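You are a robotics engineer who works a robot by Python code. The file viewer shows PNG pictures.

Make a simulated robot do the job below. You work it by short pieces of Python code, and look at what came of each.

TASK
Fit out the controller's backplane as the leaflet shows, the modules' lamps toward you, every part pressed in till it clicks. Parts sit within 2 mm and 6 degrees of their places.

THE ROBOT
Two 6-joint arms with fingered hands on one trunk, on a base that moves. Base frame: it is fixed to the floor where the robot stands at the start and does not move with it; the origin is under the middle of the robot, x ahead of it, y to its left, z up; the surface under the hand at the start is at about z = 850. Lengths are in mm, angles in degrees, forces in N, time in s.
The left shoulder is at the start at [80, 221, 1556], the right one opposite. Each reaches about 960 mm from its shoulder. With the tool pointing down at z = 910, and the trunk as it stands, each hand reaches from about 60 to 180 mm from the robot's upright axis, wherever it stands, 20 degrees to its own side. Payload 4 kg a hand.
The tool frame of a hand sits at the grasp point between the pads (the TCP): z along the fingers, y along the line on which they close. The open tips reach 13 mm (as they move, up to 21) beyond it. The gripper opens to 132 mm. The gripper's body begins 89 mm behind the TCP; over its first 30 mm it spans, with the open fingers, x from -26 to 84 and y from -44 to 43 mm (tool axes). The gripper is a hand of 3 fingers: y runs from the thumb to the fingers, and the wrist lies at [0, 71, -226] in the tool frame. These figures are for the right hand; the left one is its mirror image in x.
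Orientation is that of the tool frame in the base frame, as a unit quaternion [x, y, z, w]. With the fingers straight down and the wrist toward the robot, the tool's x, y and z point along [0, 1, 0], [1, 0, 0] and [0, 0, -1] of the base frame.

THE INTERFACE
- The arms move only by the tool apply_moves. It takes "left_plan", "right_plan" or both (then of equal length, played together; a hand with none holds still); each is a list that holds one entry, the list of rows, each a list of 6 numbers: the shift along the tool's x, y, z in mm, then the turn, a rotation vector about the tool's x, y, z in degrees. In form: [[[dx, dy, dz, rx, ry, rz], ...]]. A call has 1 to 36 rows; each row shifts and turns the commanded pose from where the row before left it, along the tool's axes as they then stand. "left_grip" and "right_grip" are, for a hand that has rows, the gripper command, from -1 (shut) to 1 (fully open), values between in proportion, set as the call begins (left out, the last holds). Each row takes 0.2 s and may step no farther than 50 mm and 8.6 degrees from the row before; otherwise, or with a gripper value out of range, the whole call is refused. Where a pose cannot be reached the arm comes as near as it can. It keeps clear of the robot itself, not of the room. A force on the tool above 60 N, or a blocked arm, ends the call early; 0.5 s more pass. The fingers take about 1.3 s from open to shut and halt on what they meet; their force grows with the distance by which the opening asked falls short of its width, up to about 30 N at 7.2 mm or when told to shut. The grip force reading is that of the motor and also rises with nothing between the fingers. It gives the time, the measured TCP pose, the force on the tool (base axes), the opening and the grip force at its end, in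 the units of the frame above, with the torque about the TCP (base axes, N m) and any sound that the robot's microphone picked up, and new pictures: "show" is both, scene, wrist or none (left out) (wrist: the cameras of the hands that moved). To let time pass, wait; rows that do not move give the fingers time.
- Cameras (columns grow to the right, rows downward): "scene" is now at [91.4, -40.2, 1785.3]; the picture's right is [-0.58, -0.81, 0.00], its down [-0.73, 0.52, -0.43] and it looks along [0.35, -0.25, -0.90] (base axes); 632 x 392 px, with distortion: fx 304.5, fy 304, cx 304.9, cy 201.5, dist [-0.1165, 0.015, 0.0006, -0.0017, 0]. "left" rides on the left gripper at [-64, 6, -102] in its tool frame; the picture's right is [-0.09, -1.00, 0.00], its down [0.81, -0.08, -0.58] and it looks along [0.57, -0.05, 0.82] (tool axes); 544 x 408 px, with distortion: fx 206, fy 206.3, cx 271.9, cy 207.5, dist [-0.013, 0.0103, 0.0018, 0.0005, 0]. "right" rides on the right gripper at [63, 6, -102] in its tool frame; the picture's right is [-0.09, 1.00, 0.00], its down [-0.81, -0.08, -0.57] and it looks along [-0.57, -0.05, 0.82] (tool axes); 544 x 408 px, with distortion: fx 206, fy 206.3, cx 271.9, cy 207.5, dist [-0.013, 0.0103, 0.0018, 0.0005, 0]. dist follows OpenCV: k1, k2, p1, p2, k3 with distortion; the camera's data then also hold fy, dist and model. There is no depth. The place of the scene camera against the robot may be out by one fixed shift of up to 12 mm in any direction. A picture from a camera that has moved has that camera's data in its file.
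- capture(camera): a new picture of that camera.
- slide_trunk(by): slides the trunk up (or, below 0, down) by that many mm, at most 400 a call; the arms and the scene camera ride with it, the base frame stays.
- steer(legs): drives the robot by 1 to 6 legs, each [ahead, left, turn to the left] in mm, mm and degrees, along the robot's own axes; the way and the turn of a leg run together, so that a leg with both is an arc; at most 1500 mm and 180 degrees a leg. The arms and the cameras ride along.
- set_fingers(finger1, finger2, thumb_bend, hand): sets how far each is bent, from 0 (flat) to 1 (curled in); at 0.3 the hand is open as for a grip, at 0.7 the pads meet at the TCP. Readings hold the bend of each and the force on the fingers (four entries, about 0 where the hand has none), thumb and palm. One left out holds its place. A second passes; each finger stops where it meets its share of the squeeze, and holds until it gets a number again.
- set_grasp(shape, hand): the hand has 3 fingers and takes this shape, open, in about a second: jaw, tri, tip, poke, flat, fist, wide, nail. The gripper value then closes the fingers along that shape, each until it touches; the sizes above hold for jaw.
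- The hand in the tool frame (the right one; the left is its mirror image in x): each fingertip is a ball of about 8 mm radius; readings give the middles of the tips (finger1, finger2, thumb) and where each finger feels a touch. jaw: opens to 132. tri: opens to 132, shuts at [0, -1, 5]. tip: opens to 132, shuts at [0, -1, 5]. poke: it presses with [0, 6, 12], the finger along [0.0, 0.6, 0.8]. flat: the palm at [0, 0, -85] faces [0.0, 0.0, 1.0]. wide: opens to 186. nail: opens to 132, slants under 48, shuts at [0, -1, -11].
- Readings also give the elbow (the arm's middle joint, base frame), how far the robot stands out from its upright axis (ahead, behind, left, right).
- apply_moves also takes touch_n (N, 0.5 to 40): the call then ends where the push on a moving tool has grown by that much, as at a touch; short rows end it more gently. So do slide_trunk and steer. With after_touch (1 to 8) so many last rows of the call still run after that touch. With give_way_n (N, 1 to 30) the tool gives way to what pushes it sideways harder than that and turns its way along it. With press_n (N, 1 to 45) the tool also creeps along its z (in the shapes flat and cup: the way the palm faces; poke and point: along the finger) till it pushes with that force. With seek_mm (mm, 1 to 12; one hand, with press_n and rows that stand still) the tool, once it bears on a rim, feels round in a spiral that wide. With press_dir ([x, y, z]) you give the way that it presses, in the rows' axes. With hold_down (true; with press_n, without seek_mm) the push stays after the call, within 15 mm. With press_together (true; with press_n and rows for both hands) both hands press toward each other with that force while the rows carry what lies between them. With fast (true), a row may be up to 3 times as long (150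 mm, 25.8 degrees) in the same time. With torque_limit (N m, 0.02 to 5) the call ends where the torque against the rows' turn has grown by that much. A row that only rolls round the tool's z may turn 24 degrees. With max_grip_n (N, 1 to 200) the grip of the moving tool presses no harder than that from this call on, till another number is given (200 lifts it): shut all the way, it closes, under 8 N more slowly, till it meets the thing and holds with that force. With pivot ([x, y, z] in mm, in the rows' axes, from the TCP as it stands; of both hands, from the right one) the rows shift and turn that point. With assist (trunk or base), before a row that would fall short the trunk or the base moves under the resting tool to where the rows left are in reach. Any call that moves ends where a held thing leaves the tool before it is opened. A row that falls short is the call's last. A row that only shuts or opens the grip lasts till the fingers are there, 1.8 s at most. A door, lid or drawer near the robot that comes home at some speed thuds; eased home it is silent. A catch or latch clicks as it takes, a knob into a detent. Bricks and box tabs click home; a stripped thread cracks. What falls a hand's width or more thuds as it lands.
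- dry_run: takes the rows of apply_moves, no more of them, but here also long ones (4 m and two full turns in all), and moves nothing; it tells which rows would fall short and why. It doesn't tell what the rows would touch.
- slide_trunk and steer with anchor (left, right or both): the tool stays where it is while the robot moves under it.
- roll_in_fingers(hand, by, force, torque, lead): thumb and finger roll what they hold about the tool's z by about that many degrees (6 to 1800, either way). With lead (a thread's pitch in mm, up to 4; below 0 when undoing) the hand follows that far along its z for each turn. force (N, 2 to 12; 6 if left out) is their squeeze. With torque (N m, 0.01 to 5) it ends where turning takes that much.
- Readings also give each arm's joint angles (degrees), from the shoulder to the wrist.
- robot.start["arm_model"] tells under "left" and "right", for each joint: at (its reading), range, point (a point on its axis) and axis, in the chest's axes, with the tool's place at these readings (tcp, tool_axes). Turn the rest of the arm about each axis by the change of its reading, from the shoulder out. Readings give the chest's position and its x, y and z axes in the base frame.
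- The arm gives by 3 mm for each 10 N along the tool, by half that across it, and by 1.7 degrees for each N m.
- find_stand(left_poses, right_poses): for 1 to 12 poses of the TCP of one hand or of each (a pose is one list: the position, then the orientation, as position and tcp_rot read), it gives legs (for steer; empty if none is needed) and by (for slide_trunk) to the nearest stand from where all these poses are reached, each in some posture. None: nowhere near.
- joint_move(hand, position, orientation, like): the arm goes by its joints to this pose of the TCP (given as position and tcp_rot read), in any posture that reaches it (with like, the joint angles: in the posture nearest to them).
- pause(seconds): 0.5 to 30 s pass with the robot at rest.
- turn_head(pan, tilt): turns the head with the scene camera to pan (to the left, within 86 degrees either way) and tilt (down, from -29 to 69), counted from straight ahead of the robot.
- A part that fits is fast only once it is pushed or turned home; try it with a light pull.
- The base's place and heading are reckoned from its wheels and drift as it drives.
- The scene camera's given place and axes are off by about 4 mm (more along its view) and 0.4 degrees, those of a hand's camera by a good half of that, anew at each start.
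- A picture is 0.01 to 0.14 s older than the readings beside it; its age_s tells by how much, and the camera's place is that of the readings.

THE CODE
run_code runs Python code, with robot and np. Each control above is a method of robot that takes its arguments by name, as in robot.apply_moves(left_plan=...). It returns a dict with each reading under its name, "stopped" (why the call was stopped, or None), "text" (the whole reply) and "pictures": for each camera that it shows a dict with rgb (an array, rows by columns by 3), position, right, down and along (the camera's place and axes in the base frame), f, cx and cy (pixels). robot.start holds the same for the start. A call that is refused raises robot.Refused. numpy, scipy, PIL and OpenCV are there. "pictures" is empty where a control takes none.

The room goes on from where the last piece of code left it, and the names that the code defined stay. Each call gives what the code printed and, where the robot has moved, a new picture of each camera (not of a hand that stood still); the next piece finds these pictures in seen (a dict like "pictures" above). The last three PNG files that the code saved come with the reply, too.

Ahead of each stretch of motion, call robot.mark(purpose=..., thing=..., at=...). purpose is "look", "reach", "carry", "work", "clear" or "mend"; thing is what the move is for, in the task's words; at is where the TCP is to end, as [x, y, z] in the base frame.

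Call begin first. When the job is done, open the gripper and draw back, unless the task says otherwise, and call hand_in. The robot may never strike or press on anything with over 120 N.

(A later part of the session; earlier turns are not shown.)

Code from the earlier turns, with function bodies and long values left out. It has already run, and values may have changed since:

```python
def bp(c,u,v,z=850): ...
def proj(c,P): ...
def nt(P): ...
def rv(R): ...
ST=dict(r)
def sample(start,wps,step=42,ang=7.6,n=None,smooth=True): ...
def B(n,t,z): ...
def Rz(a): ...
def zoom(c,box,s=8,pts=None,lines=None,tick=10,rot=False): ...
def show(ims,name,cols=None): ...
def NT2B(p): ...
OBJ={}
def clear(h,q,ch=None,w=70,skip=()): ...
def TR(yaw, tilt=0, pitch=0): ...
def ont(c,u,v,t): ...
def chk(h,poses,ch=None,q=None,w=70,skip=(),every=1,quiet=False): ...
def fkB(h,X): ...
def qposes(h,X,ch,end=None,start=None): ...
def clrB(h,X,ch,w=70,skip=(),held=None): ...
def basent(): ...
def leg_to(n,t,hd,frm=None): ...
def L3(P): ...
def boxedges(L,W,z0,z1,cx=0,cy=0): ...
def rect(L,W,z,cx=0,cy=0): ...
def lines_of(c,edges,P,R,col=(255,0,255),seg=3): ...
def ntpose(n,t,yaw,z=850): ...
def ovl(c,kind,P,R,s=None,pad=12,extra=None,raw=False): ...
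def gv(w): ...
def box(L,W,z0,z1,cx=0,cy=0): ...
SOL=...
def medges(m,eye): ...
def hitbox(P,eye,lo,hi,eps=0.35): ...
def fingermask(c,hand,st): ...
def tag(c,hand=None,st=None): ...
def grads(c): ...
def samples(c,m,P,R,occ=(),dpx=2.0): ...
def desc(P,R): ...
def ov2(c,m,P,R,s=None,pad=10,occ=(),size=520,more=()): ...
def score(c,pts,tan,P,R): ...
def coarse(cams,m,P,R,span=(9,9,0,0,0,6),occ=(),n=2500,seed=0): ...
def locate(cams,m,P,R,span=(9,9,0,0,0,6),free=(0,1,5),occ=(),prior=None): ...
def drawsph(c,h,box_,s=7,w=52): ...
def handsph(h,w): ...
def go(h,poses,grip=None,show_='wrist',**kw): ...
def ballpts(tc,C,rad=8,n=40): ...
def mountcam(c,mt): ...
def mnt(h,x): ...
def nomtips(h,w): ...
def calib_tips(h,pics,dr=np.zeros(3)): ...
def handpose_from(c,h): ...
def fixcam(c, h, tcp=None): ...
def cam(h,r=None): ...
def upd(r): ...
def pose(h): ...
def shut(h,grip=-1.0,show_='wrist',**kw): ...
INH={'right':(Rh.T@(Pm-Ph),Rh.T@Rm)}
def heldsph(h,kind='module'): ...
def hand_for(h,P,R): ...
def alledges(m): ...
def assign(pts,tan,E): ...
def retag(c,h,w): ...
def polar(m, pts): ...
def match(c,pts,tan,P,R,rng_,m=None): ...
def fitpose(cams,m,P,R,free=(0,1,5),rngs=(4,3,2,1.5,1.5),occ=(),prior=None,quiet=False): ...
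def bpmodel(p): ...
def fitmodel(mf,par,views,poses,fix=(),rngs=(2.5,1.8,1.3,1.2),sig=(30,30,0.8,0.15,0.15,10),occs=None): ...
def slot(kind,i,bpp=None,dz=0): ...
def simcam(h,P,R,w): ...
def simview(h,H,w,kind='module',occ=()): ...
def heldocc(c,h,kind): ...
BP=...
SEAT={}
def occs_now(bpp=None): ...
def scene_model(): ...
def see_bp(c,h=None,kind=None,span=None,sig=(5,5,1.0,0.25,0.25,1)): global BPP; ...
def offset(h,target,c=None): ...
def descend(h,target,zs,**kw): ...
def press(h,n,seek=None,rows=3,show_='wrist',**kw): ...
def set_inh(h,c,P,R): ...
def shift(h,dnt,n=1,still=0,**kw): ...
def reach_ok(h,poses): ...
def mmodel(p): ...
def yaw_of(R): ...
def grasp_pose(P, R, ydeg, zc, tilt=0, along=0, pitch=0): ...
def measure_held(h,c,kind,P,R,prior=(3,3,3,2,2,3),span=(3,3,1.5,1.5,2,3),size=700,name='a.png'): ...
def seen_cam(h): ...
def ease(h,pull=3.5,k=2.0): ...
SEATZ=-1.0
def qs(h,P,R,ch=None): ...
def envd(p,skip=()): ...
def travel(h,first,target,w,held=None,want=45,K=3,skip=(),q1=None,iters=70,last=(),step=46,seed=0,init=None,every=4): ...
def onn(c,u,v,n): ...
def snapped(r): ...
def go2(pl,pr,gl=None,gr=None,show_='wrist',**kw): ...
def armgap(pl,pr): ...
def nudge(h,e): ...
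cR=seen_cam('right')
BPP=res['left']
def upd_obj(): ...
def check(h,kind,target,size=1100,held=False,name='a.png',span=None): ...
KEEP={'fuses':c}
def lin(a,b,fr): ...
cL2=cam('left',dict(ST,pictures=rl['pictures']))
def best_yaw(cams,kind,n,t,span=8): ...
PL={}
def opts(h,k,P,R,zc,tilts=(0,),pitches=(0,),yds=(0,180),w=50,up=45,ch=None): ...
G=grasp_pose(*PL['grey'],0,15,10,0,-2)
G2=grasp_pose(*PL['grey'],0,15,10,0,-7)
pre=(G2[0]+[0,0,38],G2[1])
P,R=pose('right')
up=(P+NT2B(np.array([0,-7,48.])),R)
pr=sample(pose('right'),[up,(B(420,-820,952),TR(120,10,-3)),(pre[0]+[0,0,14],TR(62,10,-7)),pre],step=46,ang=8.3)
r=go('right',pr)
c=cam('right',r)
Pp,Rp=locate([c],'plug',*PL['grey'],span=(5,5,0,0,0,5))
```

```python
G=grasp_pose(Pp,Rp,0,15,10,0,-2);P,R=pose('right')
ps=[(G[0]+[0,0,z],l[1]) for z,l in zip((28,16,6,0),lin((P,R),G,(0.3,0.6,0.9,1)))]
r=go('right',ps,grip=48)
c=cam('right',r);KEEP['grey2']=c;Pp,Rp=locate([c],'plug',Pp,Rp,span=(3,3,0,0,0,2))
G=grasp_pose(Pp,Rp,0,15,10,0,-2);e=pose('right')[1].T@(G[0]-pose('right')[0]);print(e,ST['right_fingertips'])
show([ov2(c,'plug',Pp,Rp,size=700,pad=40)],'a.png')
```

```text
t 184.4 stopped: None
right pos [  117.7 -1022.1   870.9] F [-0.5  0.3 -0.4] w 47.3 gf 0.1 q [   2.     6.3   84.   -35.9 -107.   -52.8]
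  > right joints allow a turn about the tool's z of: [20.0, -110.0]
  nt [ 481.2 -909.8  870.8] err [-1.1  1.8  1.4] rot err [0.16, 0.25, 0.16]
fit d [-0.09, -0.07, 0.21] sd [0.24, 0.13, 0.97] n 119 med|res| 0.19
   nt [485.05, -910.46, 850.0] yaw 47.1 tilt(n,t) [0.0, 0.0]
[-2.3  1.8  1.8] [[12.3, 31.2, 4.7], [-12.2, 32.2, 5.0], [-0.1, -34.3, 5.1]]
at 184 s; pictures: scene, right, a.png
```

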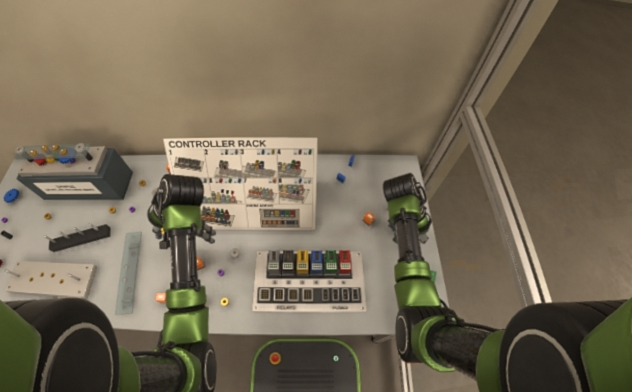

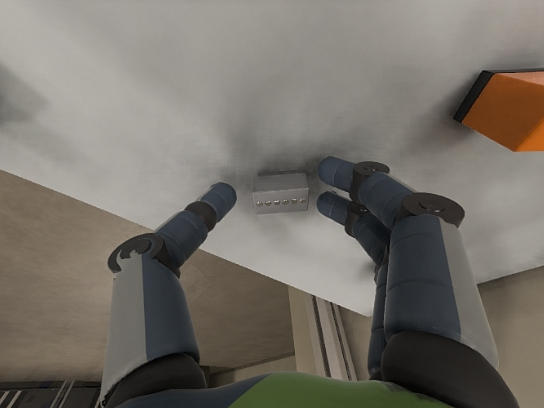

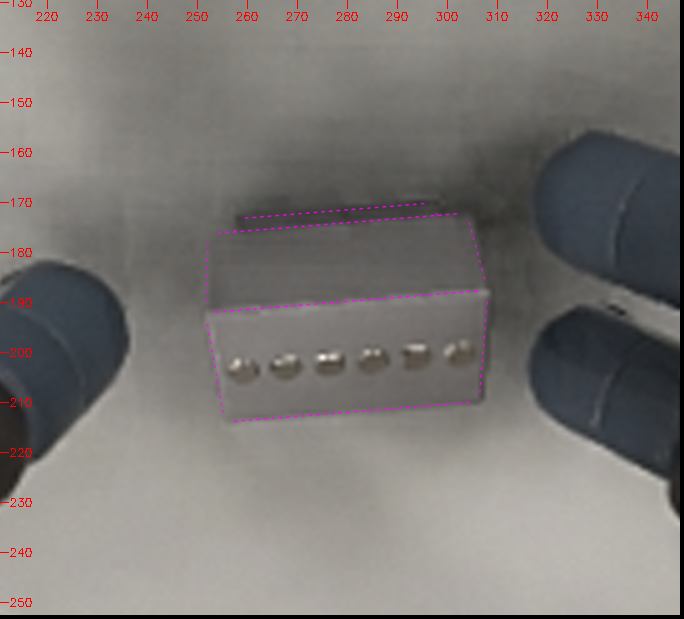

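```python
P2,R2=fitpose([c],'plug',Pp,Rp,(0,1,2,5),(2,1.5,1.2));print(desc(P2,R2))
G2=grasp_pose(P2,R2,0,15+P2[2]-850,10,0,-2);print(pose('right')[1].T@(G2[0]-pose('right')[0]))
P3,R3=fitpose([KEEP['grey1']],'plug',Pp-NT2B(np.array([2,1.4,0])),Rp,(0,1,2,5),(2,1.5,1.2));print(desc(P3,R3))
```

```text
fit d [-0.32, 1.16, 1.4, -0.67] sd [0.33, 0.8, 0.9, 0.87] n 122 med|res| 0.18
nt [483.98, -909.91, 851.4] yaw 46.4 tilt(n,t) [0.0, 0.0]
[-1.3  1.6  0.2]
fit d [-0.28, 0.97, 1.66, 0.86] sd [0.31, 0.88, 1.46, 0.9] n 104 med|res| 0.15
nt [482.14, -911.41, 851.66] yaw 47.9 tilt(n,t) [0.0, 0.0]
at 184 s; pictures: none, as the robot has not moved
```

```python
P,R=pose('right');r=go('right',[(P+R@np.array([-1.2,2.0,0]),R)],show_='none')
r=shut('right');c=cam('right',r);KEEP['grey3']=c
Pp,Rp=measure_held('right',c,'plug',P2,R2,size=800)
```

```text
t 185.2 stopped: None
right pos [  118.8 -1023.9   871. ] F [-0.9 -0.2 -0.2] w 47.3 gf 0.1 q [   1.9    6.6   83.7  -35.8 -107.1  -52.6]
  > right joints allow a turn about the tool's z of: [20.0, -110.0]
  nt [ 482.6 -910.8  871. ] err [-0.8 -1.7 -0. ] rot err [-0.05, -0.11, 0.03]
t 186.6 stopped: None
right pos [  118.8 -1023.8   871. ] F [-0.4  0.1  0.3] w 29.2 gf 29.9 q [   1.8    6.6   83.7  -35.8 -107.1  -52.6]
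  > right joints allow a turn about the tool's z of: [20.0, -110.0]
  tips [[11.8, 22.9, 4.9], [-12.6, 21.2, 4.6], [0.4, -21.5, 1.9]] ff [14.3, 13.3, 0.0, 0.0, 27.0, 0.0] T [0.01, -0.01, 0.03] nt [ 483.3 -910.2  870.8]
fit d [0.11, -0.26, 0.16, -1.01, 0.24, -0.11] sd [0.54, 0.57, 0.64, 0.72, 1.51, 1.31] n 119 med|res| 0.10
   nt [485.31, -910.44, 852.08] yaw 48.9 tilt(n,t) [-1.6, 1.5]
  inh [ 1.5  0.5 18.7]
at 187 s; pictures: scene, right, a.png
```

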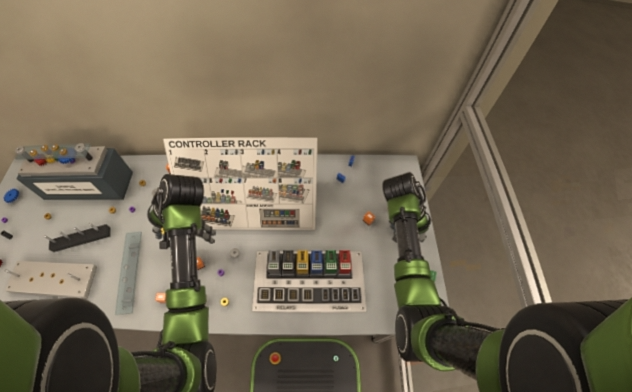

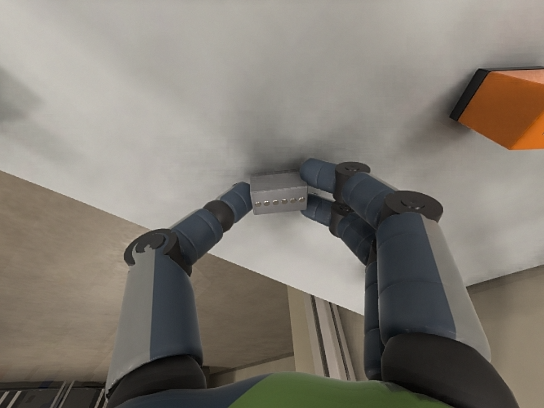

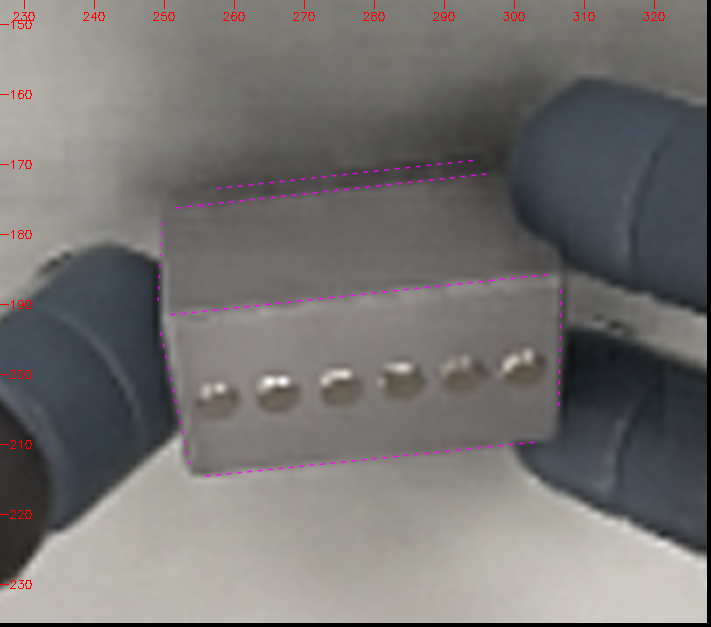

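```python
print([l for l in r['text'].split('\n') if l.startswith('right')])
p,Ri=INH['right']
for s in (1,-1):
    for z in (13,17): print(s,z,p+Ri@[16,9*s,z])
print(p+Ri@[-16,0,15])
```

```text
['right_position: [118.8, -1023.8, 871.0]', 'right_tcp_rot: [0.519, 0.85, -0.03, 0.082]', 'right_force: [-0.4, 0.1, 0.3]', 'right_mean force: [0.04, 0.19, 0.25]', 'right_wrist_torque: [0.01, -0.01, 0.03]', 'right_grip_width: 29.2', 'right_gripper_force: 29.9', 'right_shape: jaw', 'right_bend: [0.62, 0.62, 0.61]', 'right_finger forces: [14.3, 13.3, 0.0, 0.0, 27.0, 0.0]', 'right_fingertips: [[11.8, 22.9, 4.9], [-12.6, 21.2, 4.6], [0.4, -21.5, 1.9]]', 'right_touch: [[9.6, 16.5, 4.5], [-9.2, 17.6, 3.8], [0.3, -14.7, 2.9]]', 'right_joint angles: [1.8, 6.6, 0.0, 83.7, -35.8, -107.1, -52.6]', 'right_elbow: [-157.5, -823.9, 1132.2]', "right joints allow a turn about the tool's z of: [20.0, -110.0]"]
1 13 [ 8.9 16.9  5.2]
1 17 [ 8.4 17.   1.3]
-1 13 [-9.  17.   7.6]
-1 17 [-9.5 17.2  3.6]
[ -0.6 -14.9   3.3]
at 187 s; pictures: none, as the robot has not moved
```

```python
def touchfix(h,c,kind,k=0.6):
    p,Ri=INH[h];T=np.array(ST[h+'_touch'],float);b=max(SOL[kind]['boxes'],key=lambda b:b[1][2]);L,W=b[1][0],b[1][1]
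    sx=np.sign((Ri.T@[0,1,0])[0]);dx=[];dy=[]
    for t in T[:2]:
        q=Ri.T@(t-p);m=p+Ri@[sx*L,np.sign(q[1])*W,q[2]];dx.append(t[0]-m[0]);dy.append(t[1]-m[1])
    q=Ri.T@(T[2]-p)
    Ph,Rh=c['tcp'];d=p+Ri@[0,0,b[1][2]-4]-Rh.T@(c['position']-Ph);d/=np.linalg.norm(d)
    print('  touch-model dx',np.round(dx,2),'dy',np.round(dy,2),'thumb',np.round(q,2))
    INH[h]=(p+d*k*np.mean(dx)/d[0],Ri);print('  inh',np.round(INH[h][0],2))
def hold_flat(h,c,kind,P,R,name='a.png',size=700):
    # the part still stands on the table: upright
    R=Rz(np.degrees(np.arctan2(R[1,0],R[0,0])));P=np.array([P[0],P[1],851.7])
    P,R=coarse([c],kind,P,R,(2.5,2.5,1,0,0,4),n=1500)
    P,R=fitpose([c],kind,P,R,free=range(6),rngs=(2,1.5,1.2,1.2),prior=(3,3,1.2,.8,.8,3));print('  ',desc(P,R));set_inh(h,c,P,R)
    if name: show([ov2(c,kind,P,R,size=size,pad=22)],name)
    return P,R
Pp,Rp=hold_flat('right',c,'plug',Pp,Rp,name=None);touchfix('right',c,'plug')
NAMES=['grey','black','yellow','blue','green','red'];MOD={}
def pslot(i,dz=0):
    P,R=MOD[i] if i in MOD else slot('m',i,dz=SEATZ)
    return P+R@[9,0,52.2+dz],R@Rz(180)
T=hand_for('right',*pslot(1,34));P,R=pose('right');print(nt(T[0]),qs('right',*T))
pr=sample(pose('right'),[(P+[0,0,30],TR(52,10,-6)),(B(440,-820,962),TR(95,10,-4)),(B(392,-680,980),TR(150,10,-2)),T],step=46,ang=8.3)
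del OBJ['pgrey']
chk('right',pr,w=32,every=2);print(len(pr),reach_ok('right',pr),armgap([pose('left')],pr))
```

```text
fit d [0.2, -0.5, -0.08, -0.81, 0.08, 0.12] sd [0.3, 0.56, 0.58, 0.62, 0.75, 1.08] n 120 med|res| 0.20
   nt [484.77, -909.95, 852.41] yaw 48.3 tilt(n,t) [-0.6, 0.6]
  inh [ 2.1  0.5 18.3]
  touch-model dx [0.6 0.1] dy [-0.5  0.5] thumb [-15.8   0.5  14.9]
  inh [ 2.4  0.5 18. ]
[ 386.8 -510.4  969. ] [array([ -47.5,   -0.1,  107.8,  -22.7,  -75.8, -130. ])]
0 [ 483.1 -909.8  905.7] [   3.6    4.3   92.6  -34.9 -105.9  -61.9] e0.0 59 finger-fw2
2 [ 470.7 -886.   937.4] [   0.5    0.1  102.6  -37.1 -103.2  -76.2] e0.0 68 finger-rel4
4 [ 449.7 -842.7  956. ] [  -5.8   -4.8  110.8  -37.3 -100.2  -86.2] e0.0 79 finger-rel4
6 [ 433.7 -803.5  965.9] [-11.5  -8.5 116.  -36.2 -95.5 -95.2] e0.0 60 finger-red
8 [ 420.8 -767.9  973.2] [ -16.5  -11.2  119.7  -33.8  -90.  -104.3] e0.0 41 finger-red
10 [ 407.5 -728.2  978.2] [ -22.   -13.1  122.1  -30.5  -84.9 -113.1] e0.0 38 finger-red
12 [ 391.4 -678.   980. ] [ -29.4  -13.6  122.7  -27.4  -81.  -120.4] e0.0 40 finger-green
14 [ 385.  -598.7  976.2] [ -39.5   -8.6  117.7  -25.   -78.8 -125.6] e0.0 36 finger-yellow
16 [ 386.8 -510.4  969. ] [ -47.5   -0.1  107.8  -22.7  -75.8 -130. ] e0.0 29 finger-grey
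worst (29.1, 'finger-grey', 16) max e 0.0 min margin 4
17 True [314, 312, 309, 307, 307, 309, 303, 293, 283, 272, 260, 247, 230, 204, 172, 136, 99]
at 187 s; pictures: scene
```

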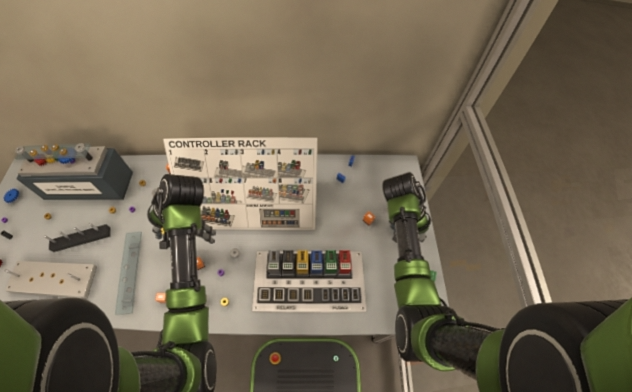

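```python
def overlay(c,items,ctr,name='a.png',s=6,half=(85,65)):
    more=[]
    for m,P,R,oc,col in items:
        m=SOL[m] if isinstance(m,str) else m;pts,tan=samples(c,m,P,R,oc,1.5)
        if len(pts)==0: continue
        W=pts@R.T+P;more+=[(p,q,col) for p,q in zip(proj(c,W-0.15*tan@R.T),proj(c,W+0.15*tan@R.T))]
    u=proj(c,ctr)[0];show([zoom(c,(u[0]-half[0],u[1]-half[1]-10,u[0]+half[0],u[1]+half[1]-10),s,lines=more,tick=20)],name)
def refit_held(h,c,kind,prior=(.7,.7,.7,1.5,1.5,1.5),occ=None):
    o=heldocc(c,h,kind);return fitpose([c],kind,o[1],o[2],free=range(6),rngs=(2,1.5,1.2,1.2),prior=prior,occ=occs_now() if occ is None else occ)
def checkp(h,i,held=False,name='a.png',kind='plug'):
    c=cam(h,r);P,R=refit_held(h,c,kind)
    if held: set_inh(h,c,P,R)
    m,oc=see_bp(c,h,kind);k=NAMES[i-1];Pb,Rb=BPP
    others=oc+[(SOL[kk],Pb+Rb@p,Rb) for nm,(kk,p) in SEAT.items() if nm!=k]+[(SOL['bp'],Pb,Rb)]
    MOD[i]=fitpose([c],'module',Pb+Rb@SEAT[k][1],Rb,range(6),(1.5,1.2,1.2),others,prior=(.6,.4,.3,.3,.3,.5))
    T=pslot(i);F=Rz(180)
    o=heldocc(c,h,kind)
    for nm,(a,b) in (('held',o[1:]),('seen',(P,R))): print('  ',nm,'- seat (n,t,z):',np.round(F@T[1].T@(a-T[0]),2).tolist(),np.round(F@np.degrees(rv(T[1].T@b)),2).tolist())
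    if name: overlay(c,[(kind,o[1],o[2],occs_now(),(0,255,0)),('module',*MOD[i],others,(255,0,255))],o[1]+[0,0,8],name)
    return c
robot.mark(purpose='carry',thing='grey plug',at=L3(hand_for('right',*pslot(1))[0]))
r=go('right',pr)
c=checkp('right',1);print(ST['right_touch'],ST['right_fingertips'])
```

```text
t 190.8 stopped: None
right pos [ 174.1 -615.1  969.7] F [-0.4  1.6  0.1] w 29.1 gf 30.1 q [ -48.4   -0.4  108.5  -23.5  -76.4 -129.3]
  > right joints allow a turn about the tool's z of: [60.0, -30.0]
  nt [ 385.7 -509.4  970.5] err [-1.1  1.   1.5] rot err [-0.07, -0.14, -0.2]
fit d [0.02, 0.2, -0.05, -0.43, 0.42, -0.21] sd [0.38, 0.39, 0.47, 0.64, 1.03, 0.96] n 120 med|res| 0.22
fit d [0.21, -0.28, 1.1, -0.17, -0.1, -0.03] sd [0.09, 0.08, 0.18, 0.07, 0.06, 0.04] n 1702 med|res| 0.22
  bp nt [376.66, -610.53, 851.6] yaw -0.4 tilt(n,t) [-0.1, 0.2]
fit d [0.07, 0.19, 0.09, -0.03, -0.06, 0.23] sd [0.25, 0.25, 0.26, 0.23, 0.26, 0.29] n 255 med|res| 0.14
   held - seat (n,t,z): [-1.53, 1.1, 34.69] [0.05, -0.25, -0.31]
   seen - seat (n,t,z): [-1.54, 0.9, 34.65] [0.48, -0.67, -0.52]
[[9.7, 16.5, 4.4], [-9.3, 16.4, 3.8], [0.3, -14.7, 3.3]] [[11.8, 22.9, 4.9], [-12.6, 21.2, 4.6], [0.4, -21.5, 1.9]]
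at 191 s; pictures: scene, right, a.png
```

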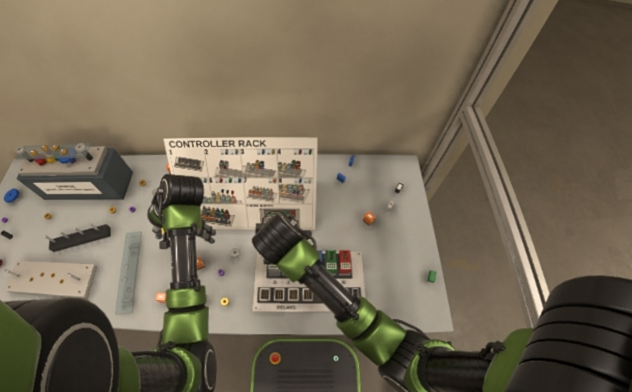

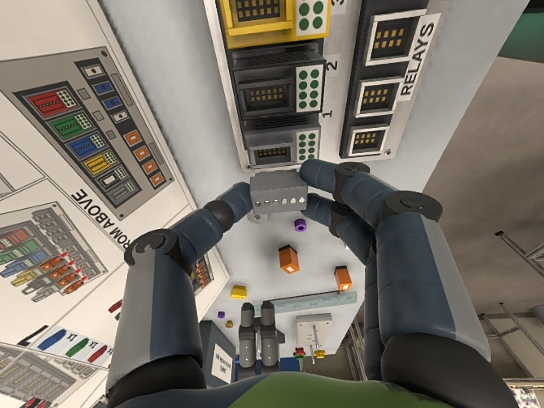

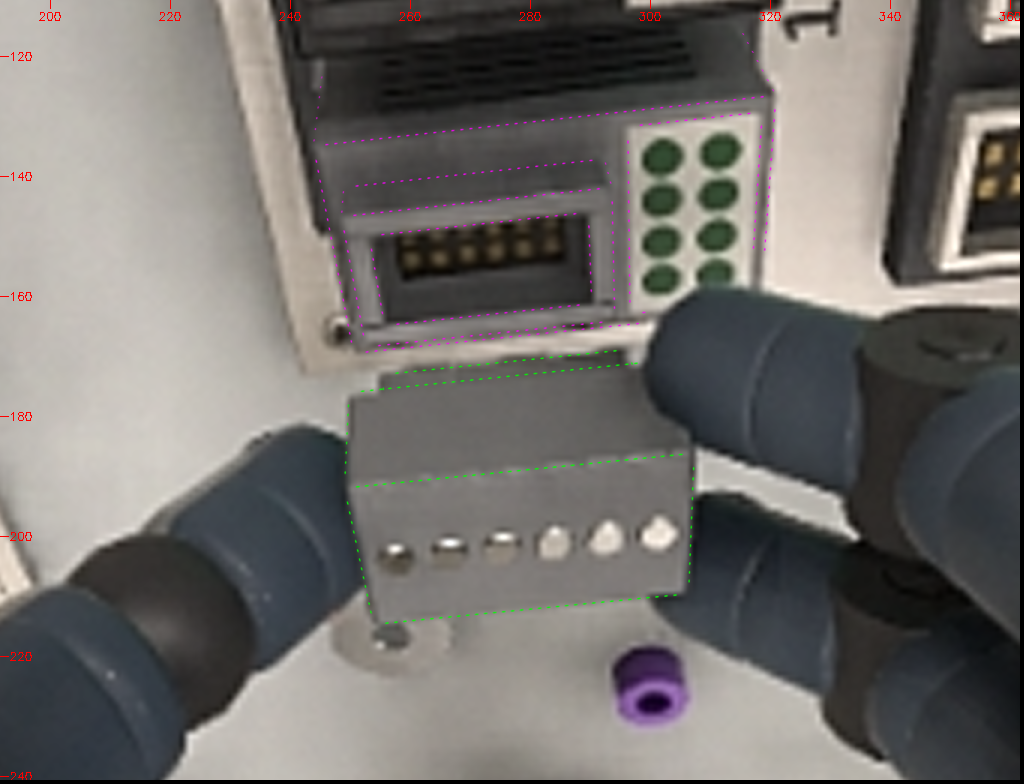

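```python
r=descend('right',pslot(1),[27,18,11.5])
c=checkp('right',1)
```

```text
t 191.9 stopped: None
right pos [ 176.4 -618.3  947.2] F [-0.4  0.  -0.4] w 29.1 gf 29.3 q [ -47.7   -1.   105.4  -23.2  -72.5 -128.9]
  > right joints allow a turn about the tool's z of: [70.0, -30.0]
  nt [ 387.9 -512.   947.3] err [ 0.6 -1.5 -0.1] rot err [-0.0, -0.19, 0.26]
fit d [0.11, -0.07, -0.09, -0.4, 0.44, 0.11] sd [0.38, 0.37, 0.47, 0.54, 1.01, 0.91] n 119 med|res| 0.17
fit d [0.32, -0.34, 1.02, -0.22, -0.19, -0.03] sd [0.08, 0.08, 0.16, 0.07, 0.06, 0.04] n 1709 med|res| 0.21
  bp nt [376.51, -610.75, 851.52] yaw -0.3 tilt(n,t) [-0.2, 0.2]
fit d [0.04, 0.13, 0.03, -0.09, -0.02, 0.12] sd [0.26, 0.27, 0.27, 0.24, 0.27, 0.34] n 155 med|res| 0.16
   held - seat (n,t,z): [1.03, -1.35, 11.62] [0.11, -0.15, 0.28]
   seen - seat (n,t,z): [0.92, -1.28, 11.53] [0.51, -0.59, 0.39]
at 192 s; pictures: scene, right, a.png
```

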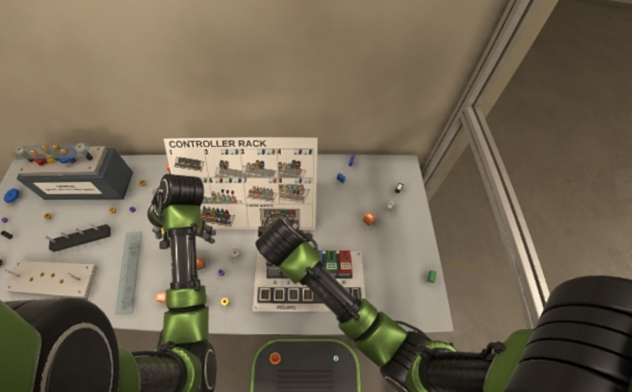

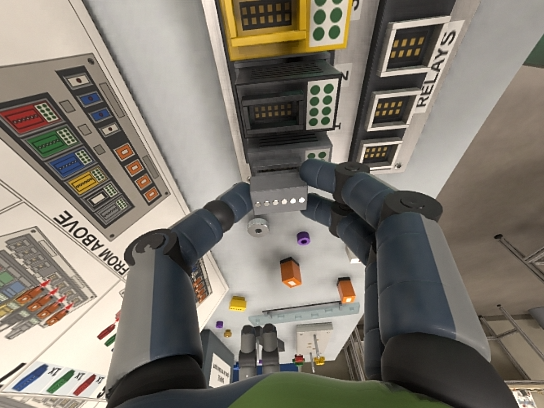

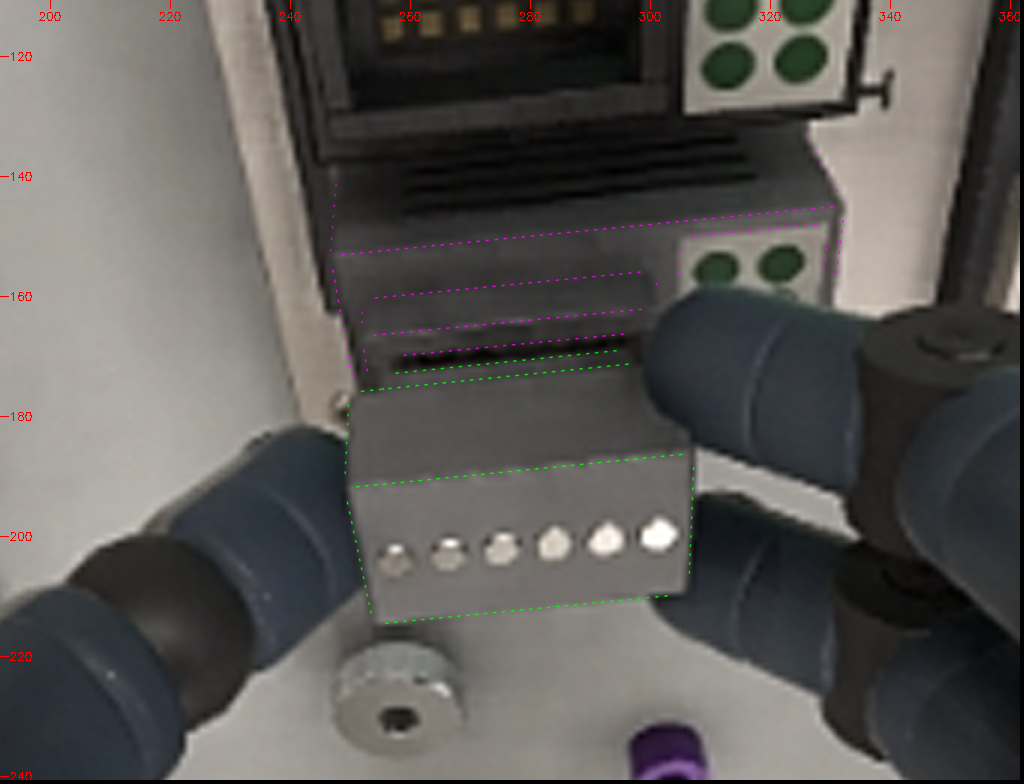

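```python
r=descend('right',pslot(1),[11,10.3,9,7.5,6,4.5,3,1.5,0],touch_n=6)
c=checkp('right',1)
```

```text
t 193.9 stopped: stopped in row 8 (right hand): the force on the tool changed by as much as was asked; the commanded pose now lies on the row's line, as far along as the tool got
right pos [ 175.7 -615.3  940.9] F [-3.6 -0.1  0.3] w 29.7 gf 30.0 q [ -47.9   -0.6  103.9  -23.3  -72.3 -128. ]
  > right joints allow a turn about the tool's z of: [70.0, -30.0]
  > stopped in row 8 (right hand): the force on the tool changed by as much as was asked; the commanded pose now lies on the row's line, as far along as the tool got
  nt [ 387.1 -509.2  940.8] err [0.1 1.5 5.2] rot err [-0.05, 0.49, -0.08]
fit d [-0.01, -0.36, -0.09, -0.78, 0.37, 0.26] sd [0.37, 0.4, 0.44, 0.66, 1.01, 0.9] n 99 med|res| 0.14
fit d [0.23, -0.14, 0.6, -0.07, -0.14, -0.0] sd [0.08, 0.09, 0.16, 0.07, 0.06, 0.04] n 1733 med|res| 0.23
  bp nt [376.46, -610.37, 851.1] yaw -0.3 tilt(n,t) [-0.1, 0.1]
fit d [0.29, 0.21, 0.04, -0.11, 0.08, -0.17] sd [0.26, 0.27, 0.27, 0.25, 0.27, 0.36] n 155 med|res| 0.13
   held - seat (n,t,z): [-0.37, 1.14, 5.36] [-0.17, 0.34, 0.19]
   seen - seat (n,t,z): [-0.36, 1.5, 5.27] [0.61, -0.04, 0.45]
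at 194 s; pictures: scene, right, a.png
```

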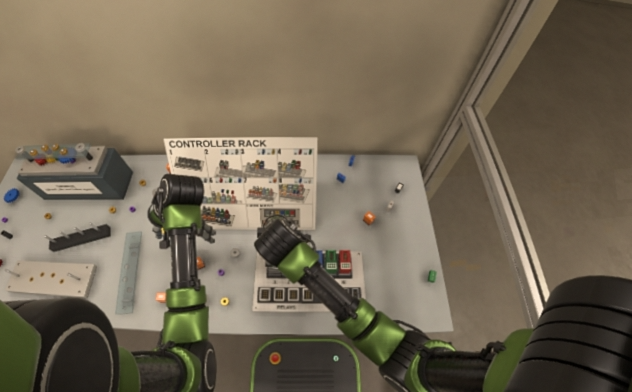

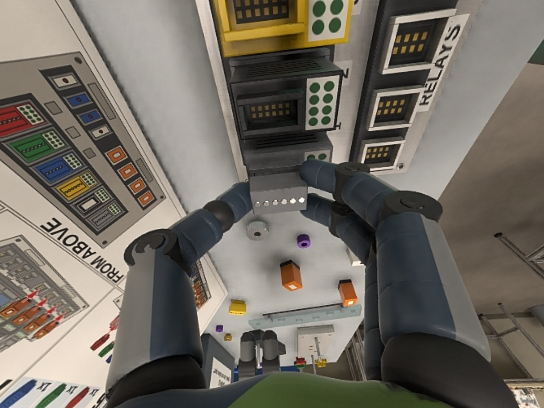

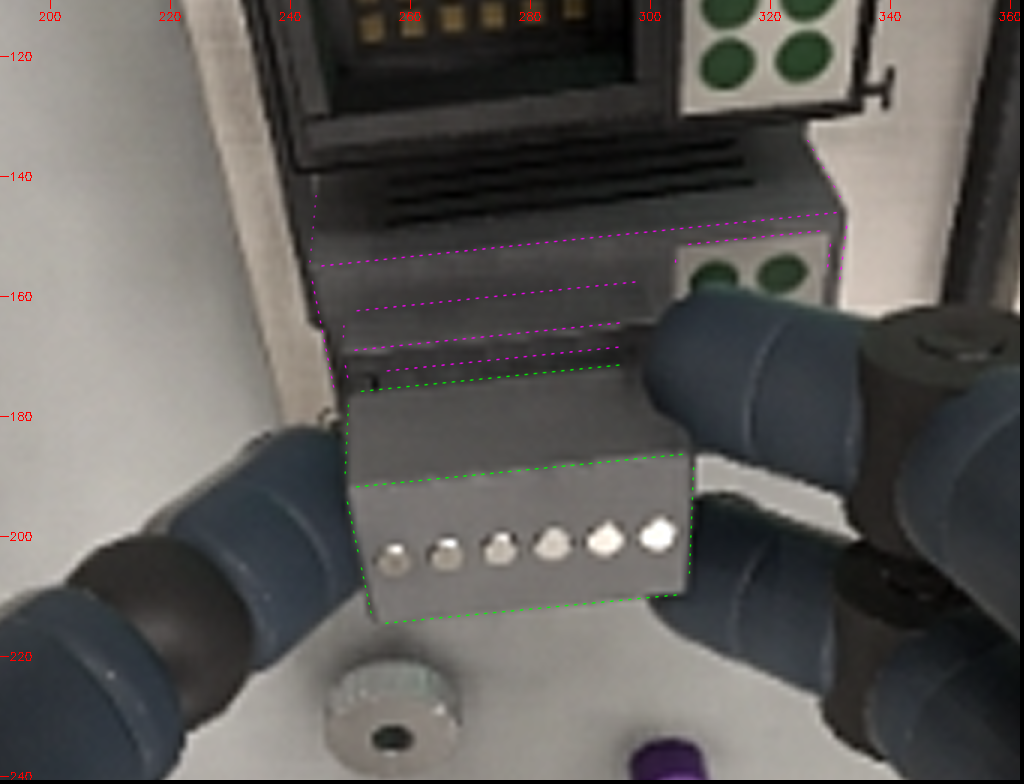

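```python
robot.mark(purpose='work',thing='grey plug',at=L3(hand_for('right',*pslot(1))[0]))
r=press('right',16,rows=5);print(snapped(r))
c=checkp('right',1);print(ST['right_touch'])
```

```text
t 195.3 stopped: None
right pos [ 176.1 -614.7  934.1] F [-5.2 -1.4 14.5] w 29.6 gf 29.8 q [ -47.8   -0.6  102.7  -23.4  -71.  -127.5]
  > right joints allow a turn about the tool's z of: [70.0, -30.0]
  > heard: snap
  moved [ 0.9  0.1 -6.8] T [0.01, 0.17, 0.0] [('left_mean force', [-0.13, 0.0, -0.25]), ('right_mean force', [-5.12, -0.87, 8.73])]
True
fit d [-0.1, -0.24, 0.37, -0.49, 0.13, 0.14] sd [0.35, 0.49, 0.43, 0.72, 0.99, 0.94] n 78 med|res| 0.14
fit d [0.07, -0.28, 0.24, -0.23, -0.19, -0.09] sd [0.08, 0.08, 0.15, 0.07, 0.05, 0.04] n 1770 med|res| 0.22
  bp nt [377.33, -610.73, 850.74] yaw -0.4 tilt(n,t) [-0.2, 0.2]
fit d [0.22, 0.22, 0.03, -0.1, 0.09, -0.26] sd [0.26, 0.27, 0.26, 0.25, 0.27, 0.39] n 136 med|res| 0.17
   held - seat (n,t,z): [-0.27, 1.51, -0.84] [0.16, 0.12, 0.34]
   seen - seat (n,t,z): [-0.16, 1.75, -0.47] [0.65, -0.01, 0.48]
[[10.6, 17.5, 4.4], [-7.5, 16.9, 3.7], [0.4, -15.6, 3.2]]
at 195 s; pictures: scene, right, a.png
```

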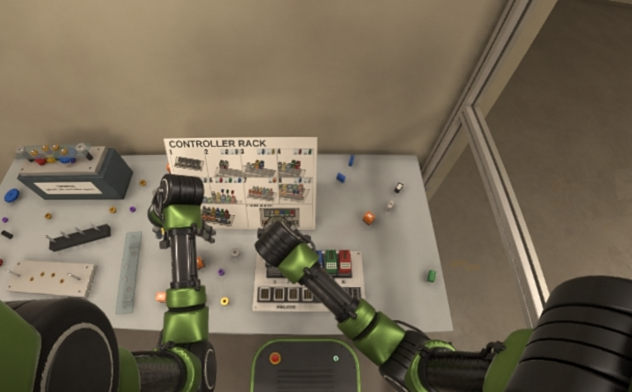

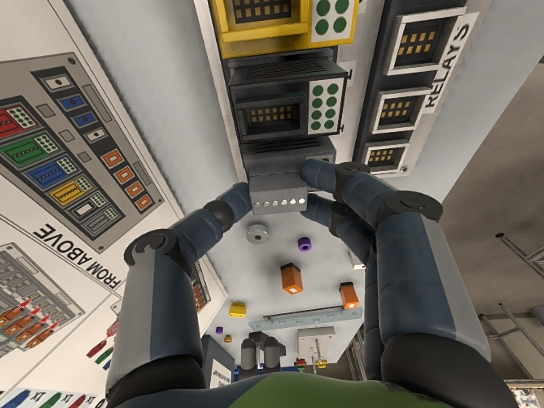

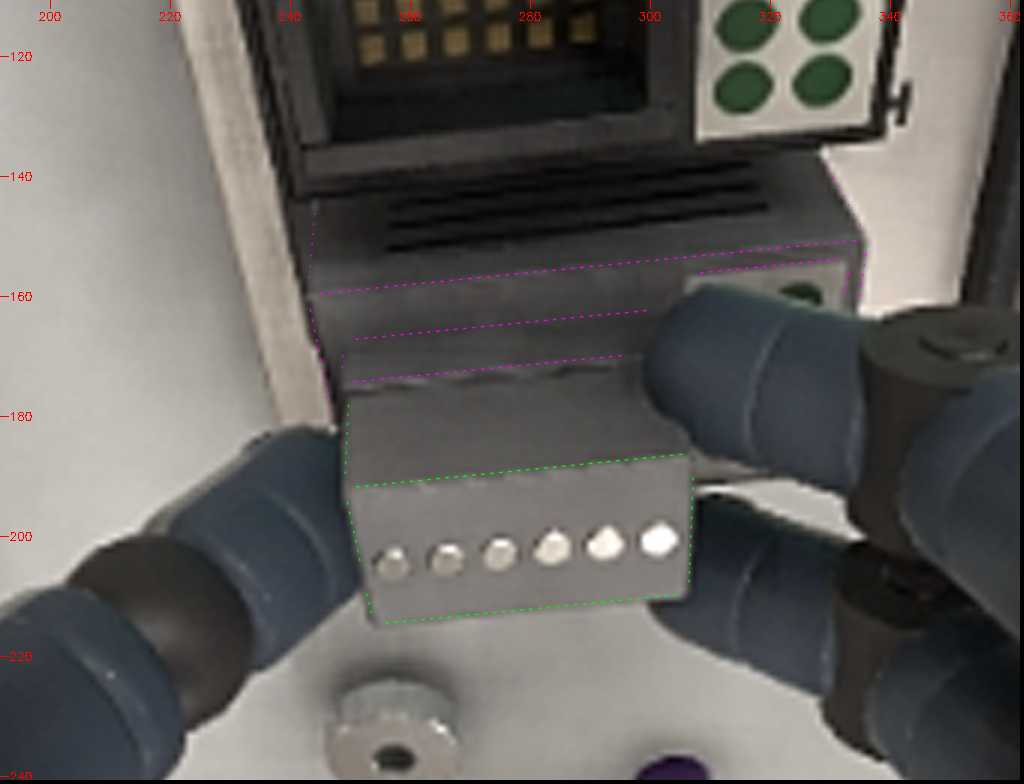

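```python
KEEP['grey4']=c;KEEP['grey4m']=MOD[1]
r2=ease('right',2.0,2.0)
robot.mark(purpose='clear',thing='grey plug',at=L3(pose('right')[0]+[0,0,35]))
r=shut('right',gv(48));c=cam('right',r);KEEP['grey5']=c
m,oc=see_bp(c);Pb,Rb=BPP
others=[(SOL['plug'],*pslot(1))]+[(SOL[kk],Pb+Rb@p,Rb) for nm,(kk,p) in SEAT.items() if nm!='grey']+[(SOL['bp'],Pb,Rb)]
MOD[1]=fitpose([c],'module',Pb+Rb@SEAT['grey'][1],Rb,range(6),(1.5,1.2,1.2),others,prior=(.6,.4,.3,.3,.3,.5))
def mplug(p): return {'boxes':[box(p['L'],p['W'],p['a'],p['H']),box(26,12,0,p['a'])],'rects':[]}
p_,ps_=fitmodel(mplug,dict(L=31.5,W=17.7,a=7.5,H=22.5),[c],[pslot(1)],sig=(.3,.2,.01,.1,.1,.5),occs=[occs_now()])
overlay(c,[(mplug(p_),*ps_[0],(),(0,255,0)),('module',*MOD[1],others,(255,0,255))],pslot(1)[0]+[0,0,8])
```

```text
t 196.0 stopped: None
right pos [ 175.3 -614.2  935.1] F [-3.6  0.1 -1.3] w 29.2 gf 29.8 q [ -47.9   -0.6  103.1  -23.3  -71.5 -127.7]
  > right joints allow a turn about the tool's z of: [70.0, -30.0]
  nt [ 386.4 -508.6  935.1] err [-1.5  0.6 -7.1] rot err [-0.12, 0.23, -0.12]
t 198.2 stopped: None
right pos [ 175.2 -614.3  935.5] F [0.2 0.2 0.6] w 48.5 gf 0.0 q [ -47.9   -0.7  103.2  -23.4  -71.6 -127.7]
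  > right joints allow a turn about the tool's z of: [70.0, -30.0]
  tips [[12.3, 31.8, 4.9], [-11.8, 32.9, 5.0], [-0.4, -32.3, 3.5]] ff [0.1, 0.0, 0.1, 0.0, 0.0, 0.1] T [-0.01, -0.01, 0.0] nt [ 386.6 -508.5  935.9]
fit d [-0.19, 0.25, -0.72, 0.39, 0.02, 0.03] sd [0.08, 0.07, 0.15, 0.08, 0.06, 0.04] n 1905 med|res| 0.13
  bp nt [375.47, -610.12, 849.78] yaw -0.7 tilt(n,t) [0.0, -0.4]
fit d [-0.04, -0.06, -0.04, 0.05, 0.01, -0.03] sd [0.28, 0.29, 0.27, 0.26, 0.27, 0.44] n 136 med|res| 0.01
{'L': '32.92±0.69', 'W': '18.56±2.53', 'a': '7.50±3.00', 'H': '21.42±1.93'}
nt [385.88, -510.82, 916.72] yaw 179.2 tilt(n,t) [0.0, -0.4]
at 198 s; pictures: scene, right, a.png
```

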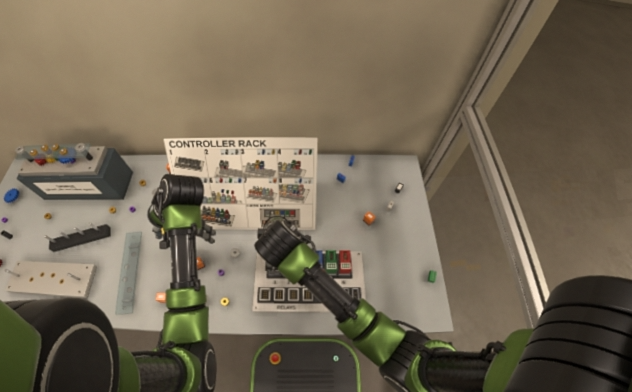

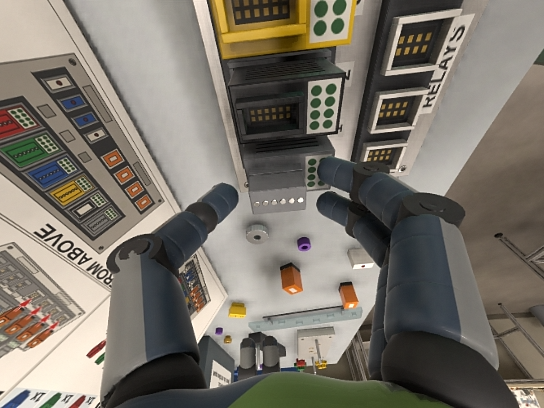

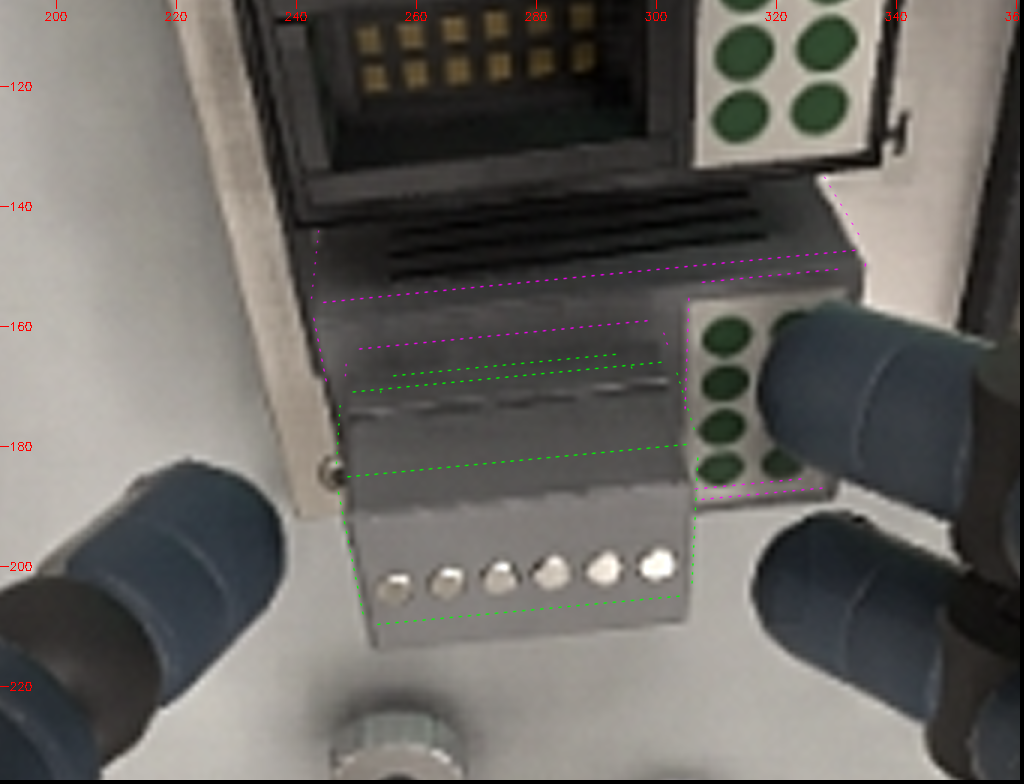

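```python
m,oc=see_bp(c,span=(3,4,0,0,0,1));Pb,Rb=BPP
others=[(SOL['plug'],*pslot(1))]+[(SOL[kk],Pb+Rb@p,Rb) for nm,(kk,p) in SEAT.items() if nm!='grey']+[(SOL['bp'],Pb,Rb)]
MOD[1]=fitpose([c],'module',Pb+Rb@SEAT['grey'][1],Rb,range(6),(2,1.5,1.2,1.2),others,prior=(.6,.4,.3,.3,.3,.5))
p_,ps_=fitmodel(mplug,dict(L=31.5,W=17.7,a=7.5,H=23),[c],[pslot(1)],sig=(.3,.2,.01,.1,.1,.5),occs=[occs_now()],rngs=(3,2.5,1.8,1.3,1.2))
overlay(c,[(mplug(p_),*ps_[0],(),(0,255,0)),('module',*MOD[1],others,(255,0,255))],pslot(1)[0]+[0,0,8])
```

```text
fit d [0.39, -0.18, 0.83, -0.05, -0.25, 0.0] sd [0.08, 0.09, 0.15, 0.07, 0.05, 0.04] n 1837 med|res| 0.23
  bp nt [376.44, -609.56, 851.33] yaw -0.3 tilt(n,t) [-0.3, 0.0]
fit d [0.25, 0.19, 0.05, -0.07, 0.11, -0.23] sd [0.27, 0.27, 0.26, 0.24, 0.27, 0.39] n 121 med|res| 0.11
{'L': '31.79±0.26', 'W': '17.76±0.23', 'a': '7.50±3.00', 'H': '23.29±0.26'}
nt [386.07, -509.33, 917.64] yaw 179.5 tilt(n,t) [-0.1, 0.1]
at 198 s; pictures: a.png
```

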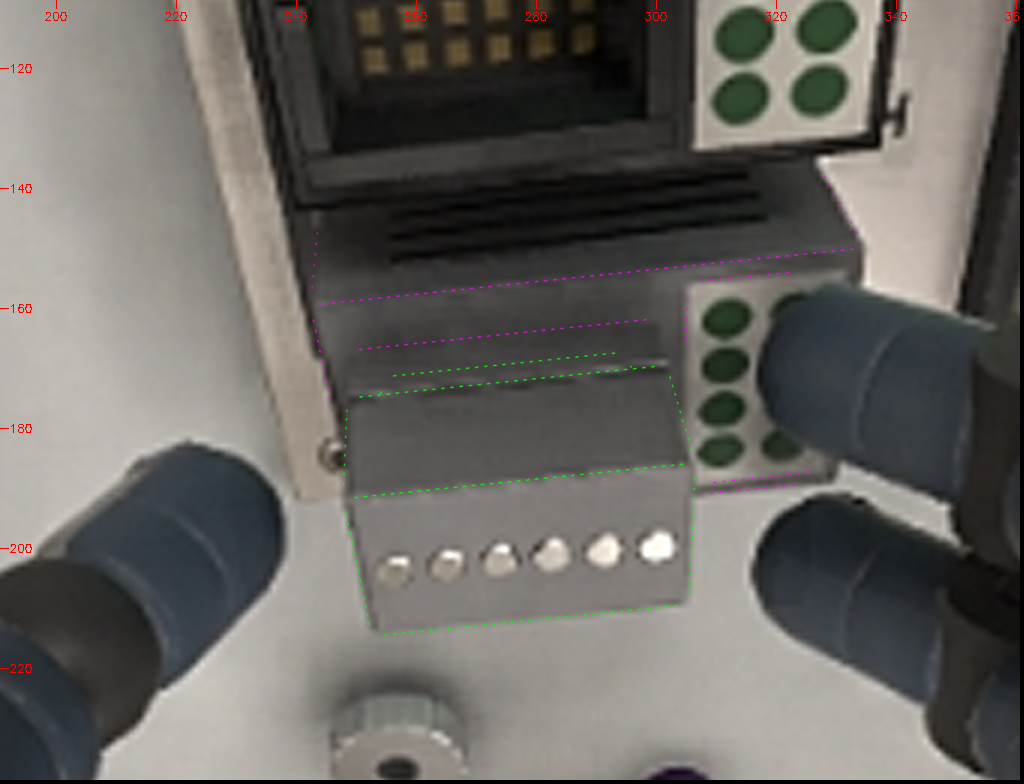

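```python
SOL['plug']={'boxes':[box(31.8,17.8,7.6,23.3),box(26,12,0,7.6)],'rects':[]}
def seat_plug(i): SEAT['p'+NAMES[i-1]]=('plug',np.array([9,100-40*(i-1),BP['ms_h']+SEATZ+52.2]));upd_obj()
seat_plug(1)
print('left edge',nt(bp(cL2,314,202,852)),[ont(cL2,u,v,-204) for u,v in ((317,280),(322,390))])
for k,c_ in (('black',cR),('green',cR),('yellow',cL2)):
    P,R=PL[k];PL[k]=fitpose([c_],'plug',np.array([P[0],P[1],850.7]),R,(0,1,5),(2,1.5,1.2),quiet=True);print(k,desc(*PL[k]))
def grasp_pose(P,R,ydeg,zc,tilt=0,along=0,pitch=0):
    Rt=TR(yaw_of(R)+ydeg,tilt,pitch);C=np.array([P[0],P[1],P[2]+zc])+along*R[:,0]
    return C-Rt@np.array([0,-1,4.0]),Rt
opts('left','pyellow',*PL['yellow'],15.5,tilts=(0,5,8),pitches=(-4,-8),yds=(180,),w=46,up=35)
cS=dict(seen['scene']);show([zoom(cS,(330,150,450,290),7)],'a.png')
```

```text
left edge [ 500.3 -206.7  852. ] [array([ 557.7, -204. ,  928.5]), array([ 606.7, -204. , 1014.5])]
black nt [648.26, -919.51, 850.7] yaw 149.3 tilt(n,t) [0.0, 0.0]
green nt [337.45, -973.16, 850.7] yaw 161.1 tilt(n,t) [0.0, 0.0]
yellow nt [488.85, -154.5, 850.7] yaw 152.4 tilt(n,t) [0.0, 0.0]
pyellow yd 180 tilt 0 pitch -4 [  23.3   21.1   64.4  -28.6 -108.   -54.1] 5 finger-board | up -113.0
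pyellow yd 180 tilt 0 pitch -8 [  24.8   19.    67.9  -25.9 -106.3  -55.2] 7 finger-board | up -112.0
pyellow yd 180 tilt 5 pitch -4 [  24.7   24.2   59.4  -26.5 -109.   -56.7] 8 finger-board | up -115.0
pyellow yd 180 tilt 5 pitch -8 [  26.2   22.2   63.1  -23.8 -107.7  -57.7] 10 finger-board | up -114.0
pyellow yd 180 tilt 8 pitch -4 [  25.5   26.3   55.9  -25.2 -109.4  -58.1] 10 finger-board | up -115.0
pyellow yd 180 tilt 8 pitch -8 [  27.    24.2   59.8  -22.5 -108.4  -59.1] 11 finger-board | up -114.0
at 198 s; pictures: a.png
```

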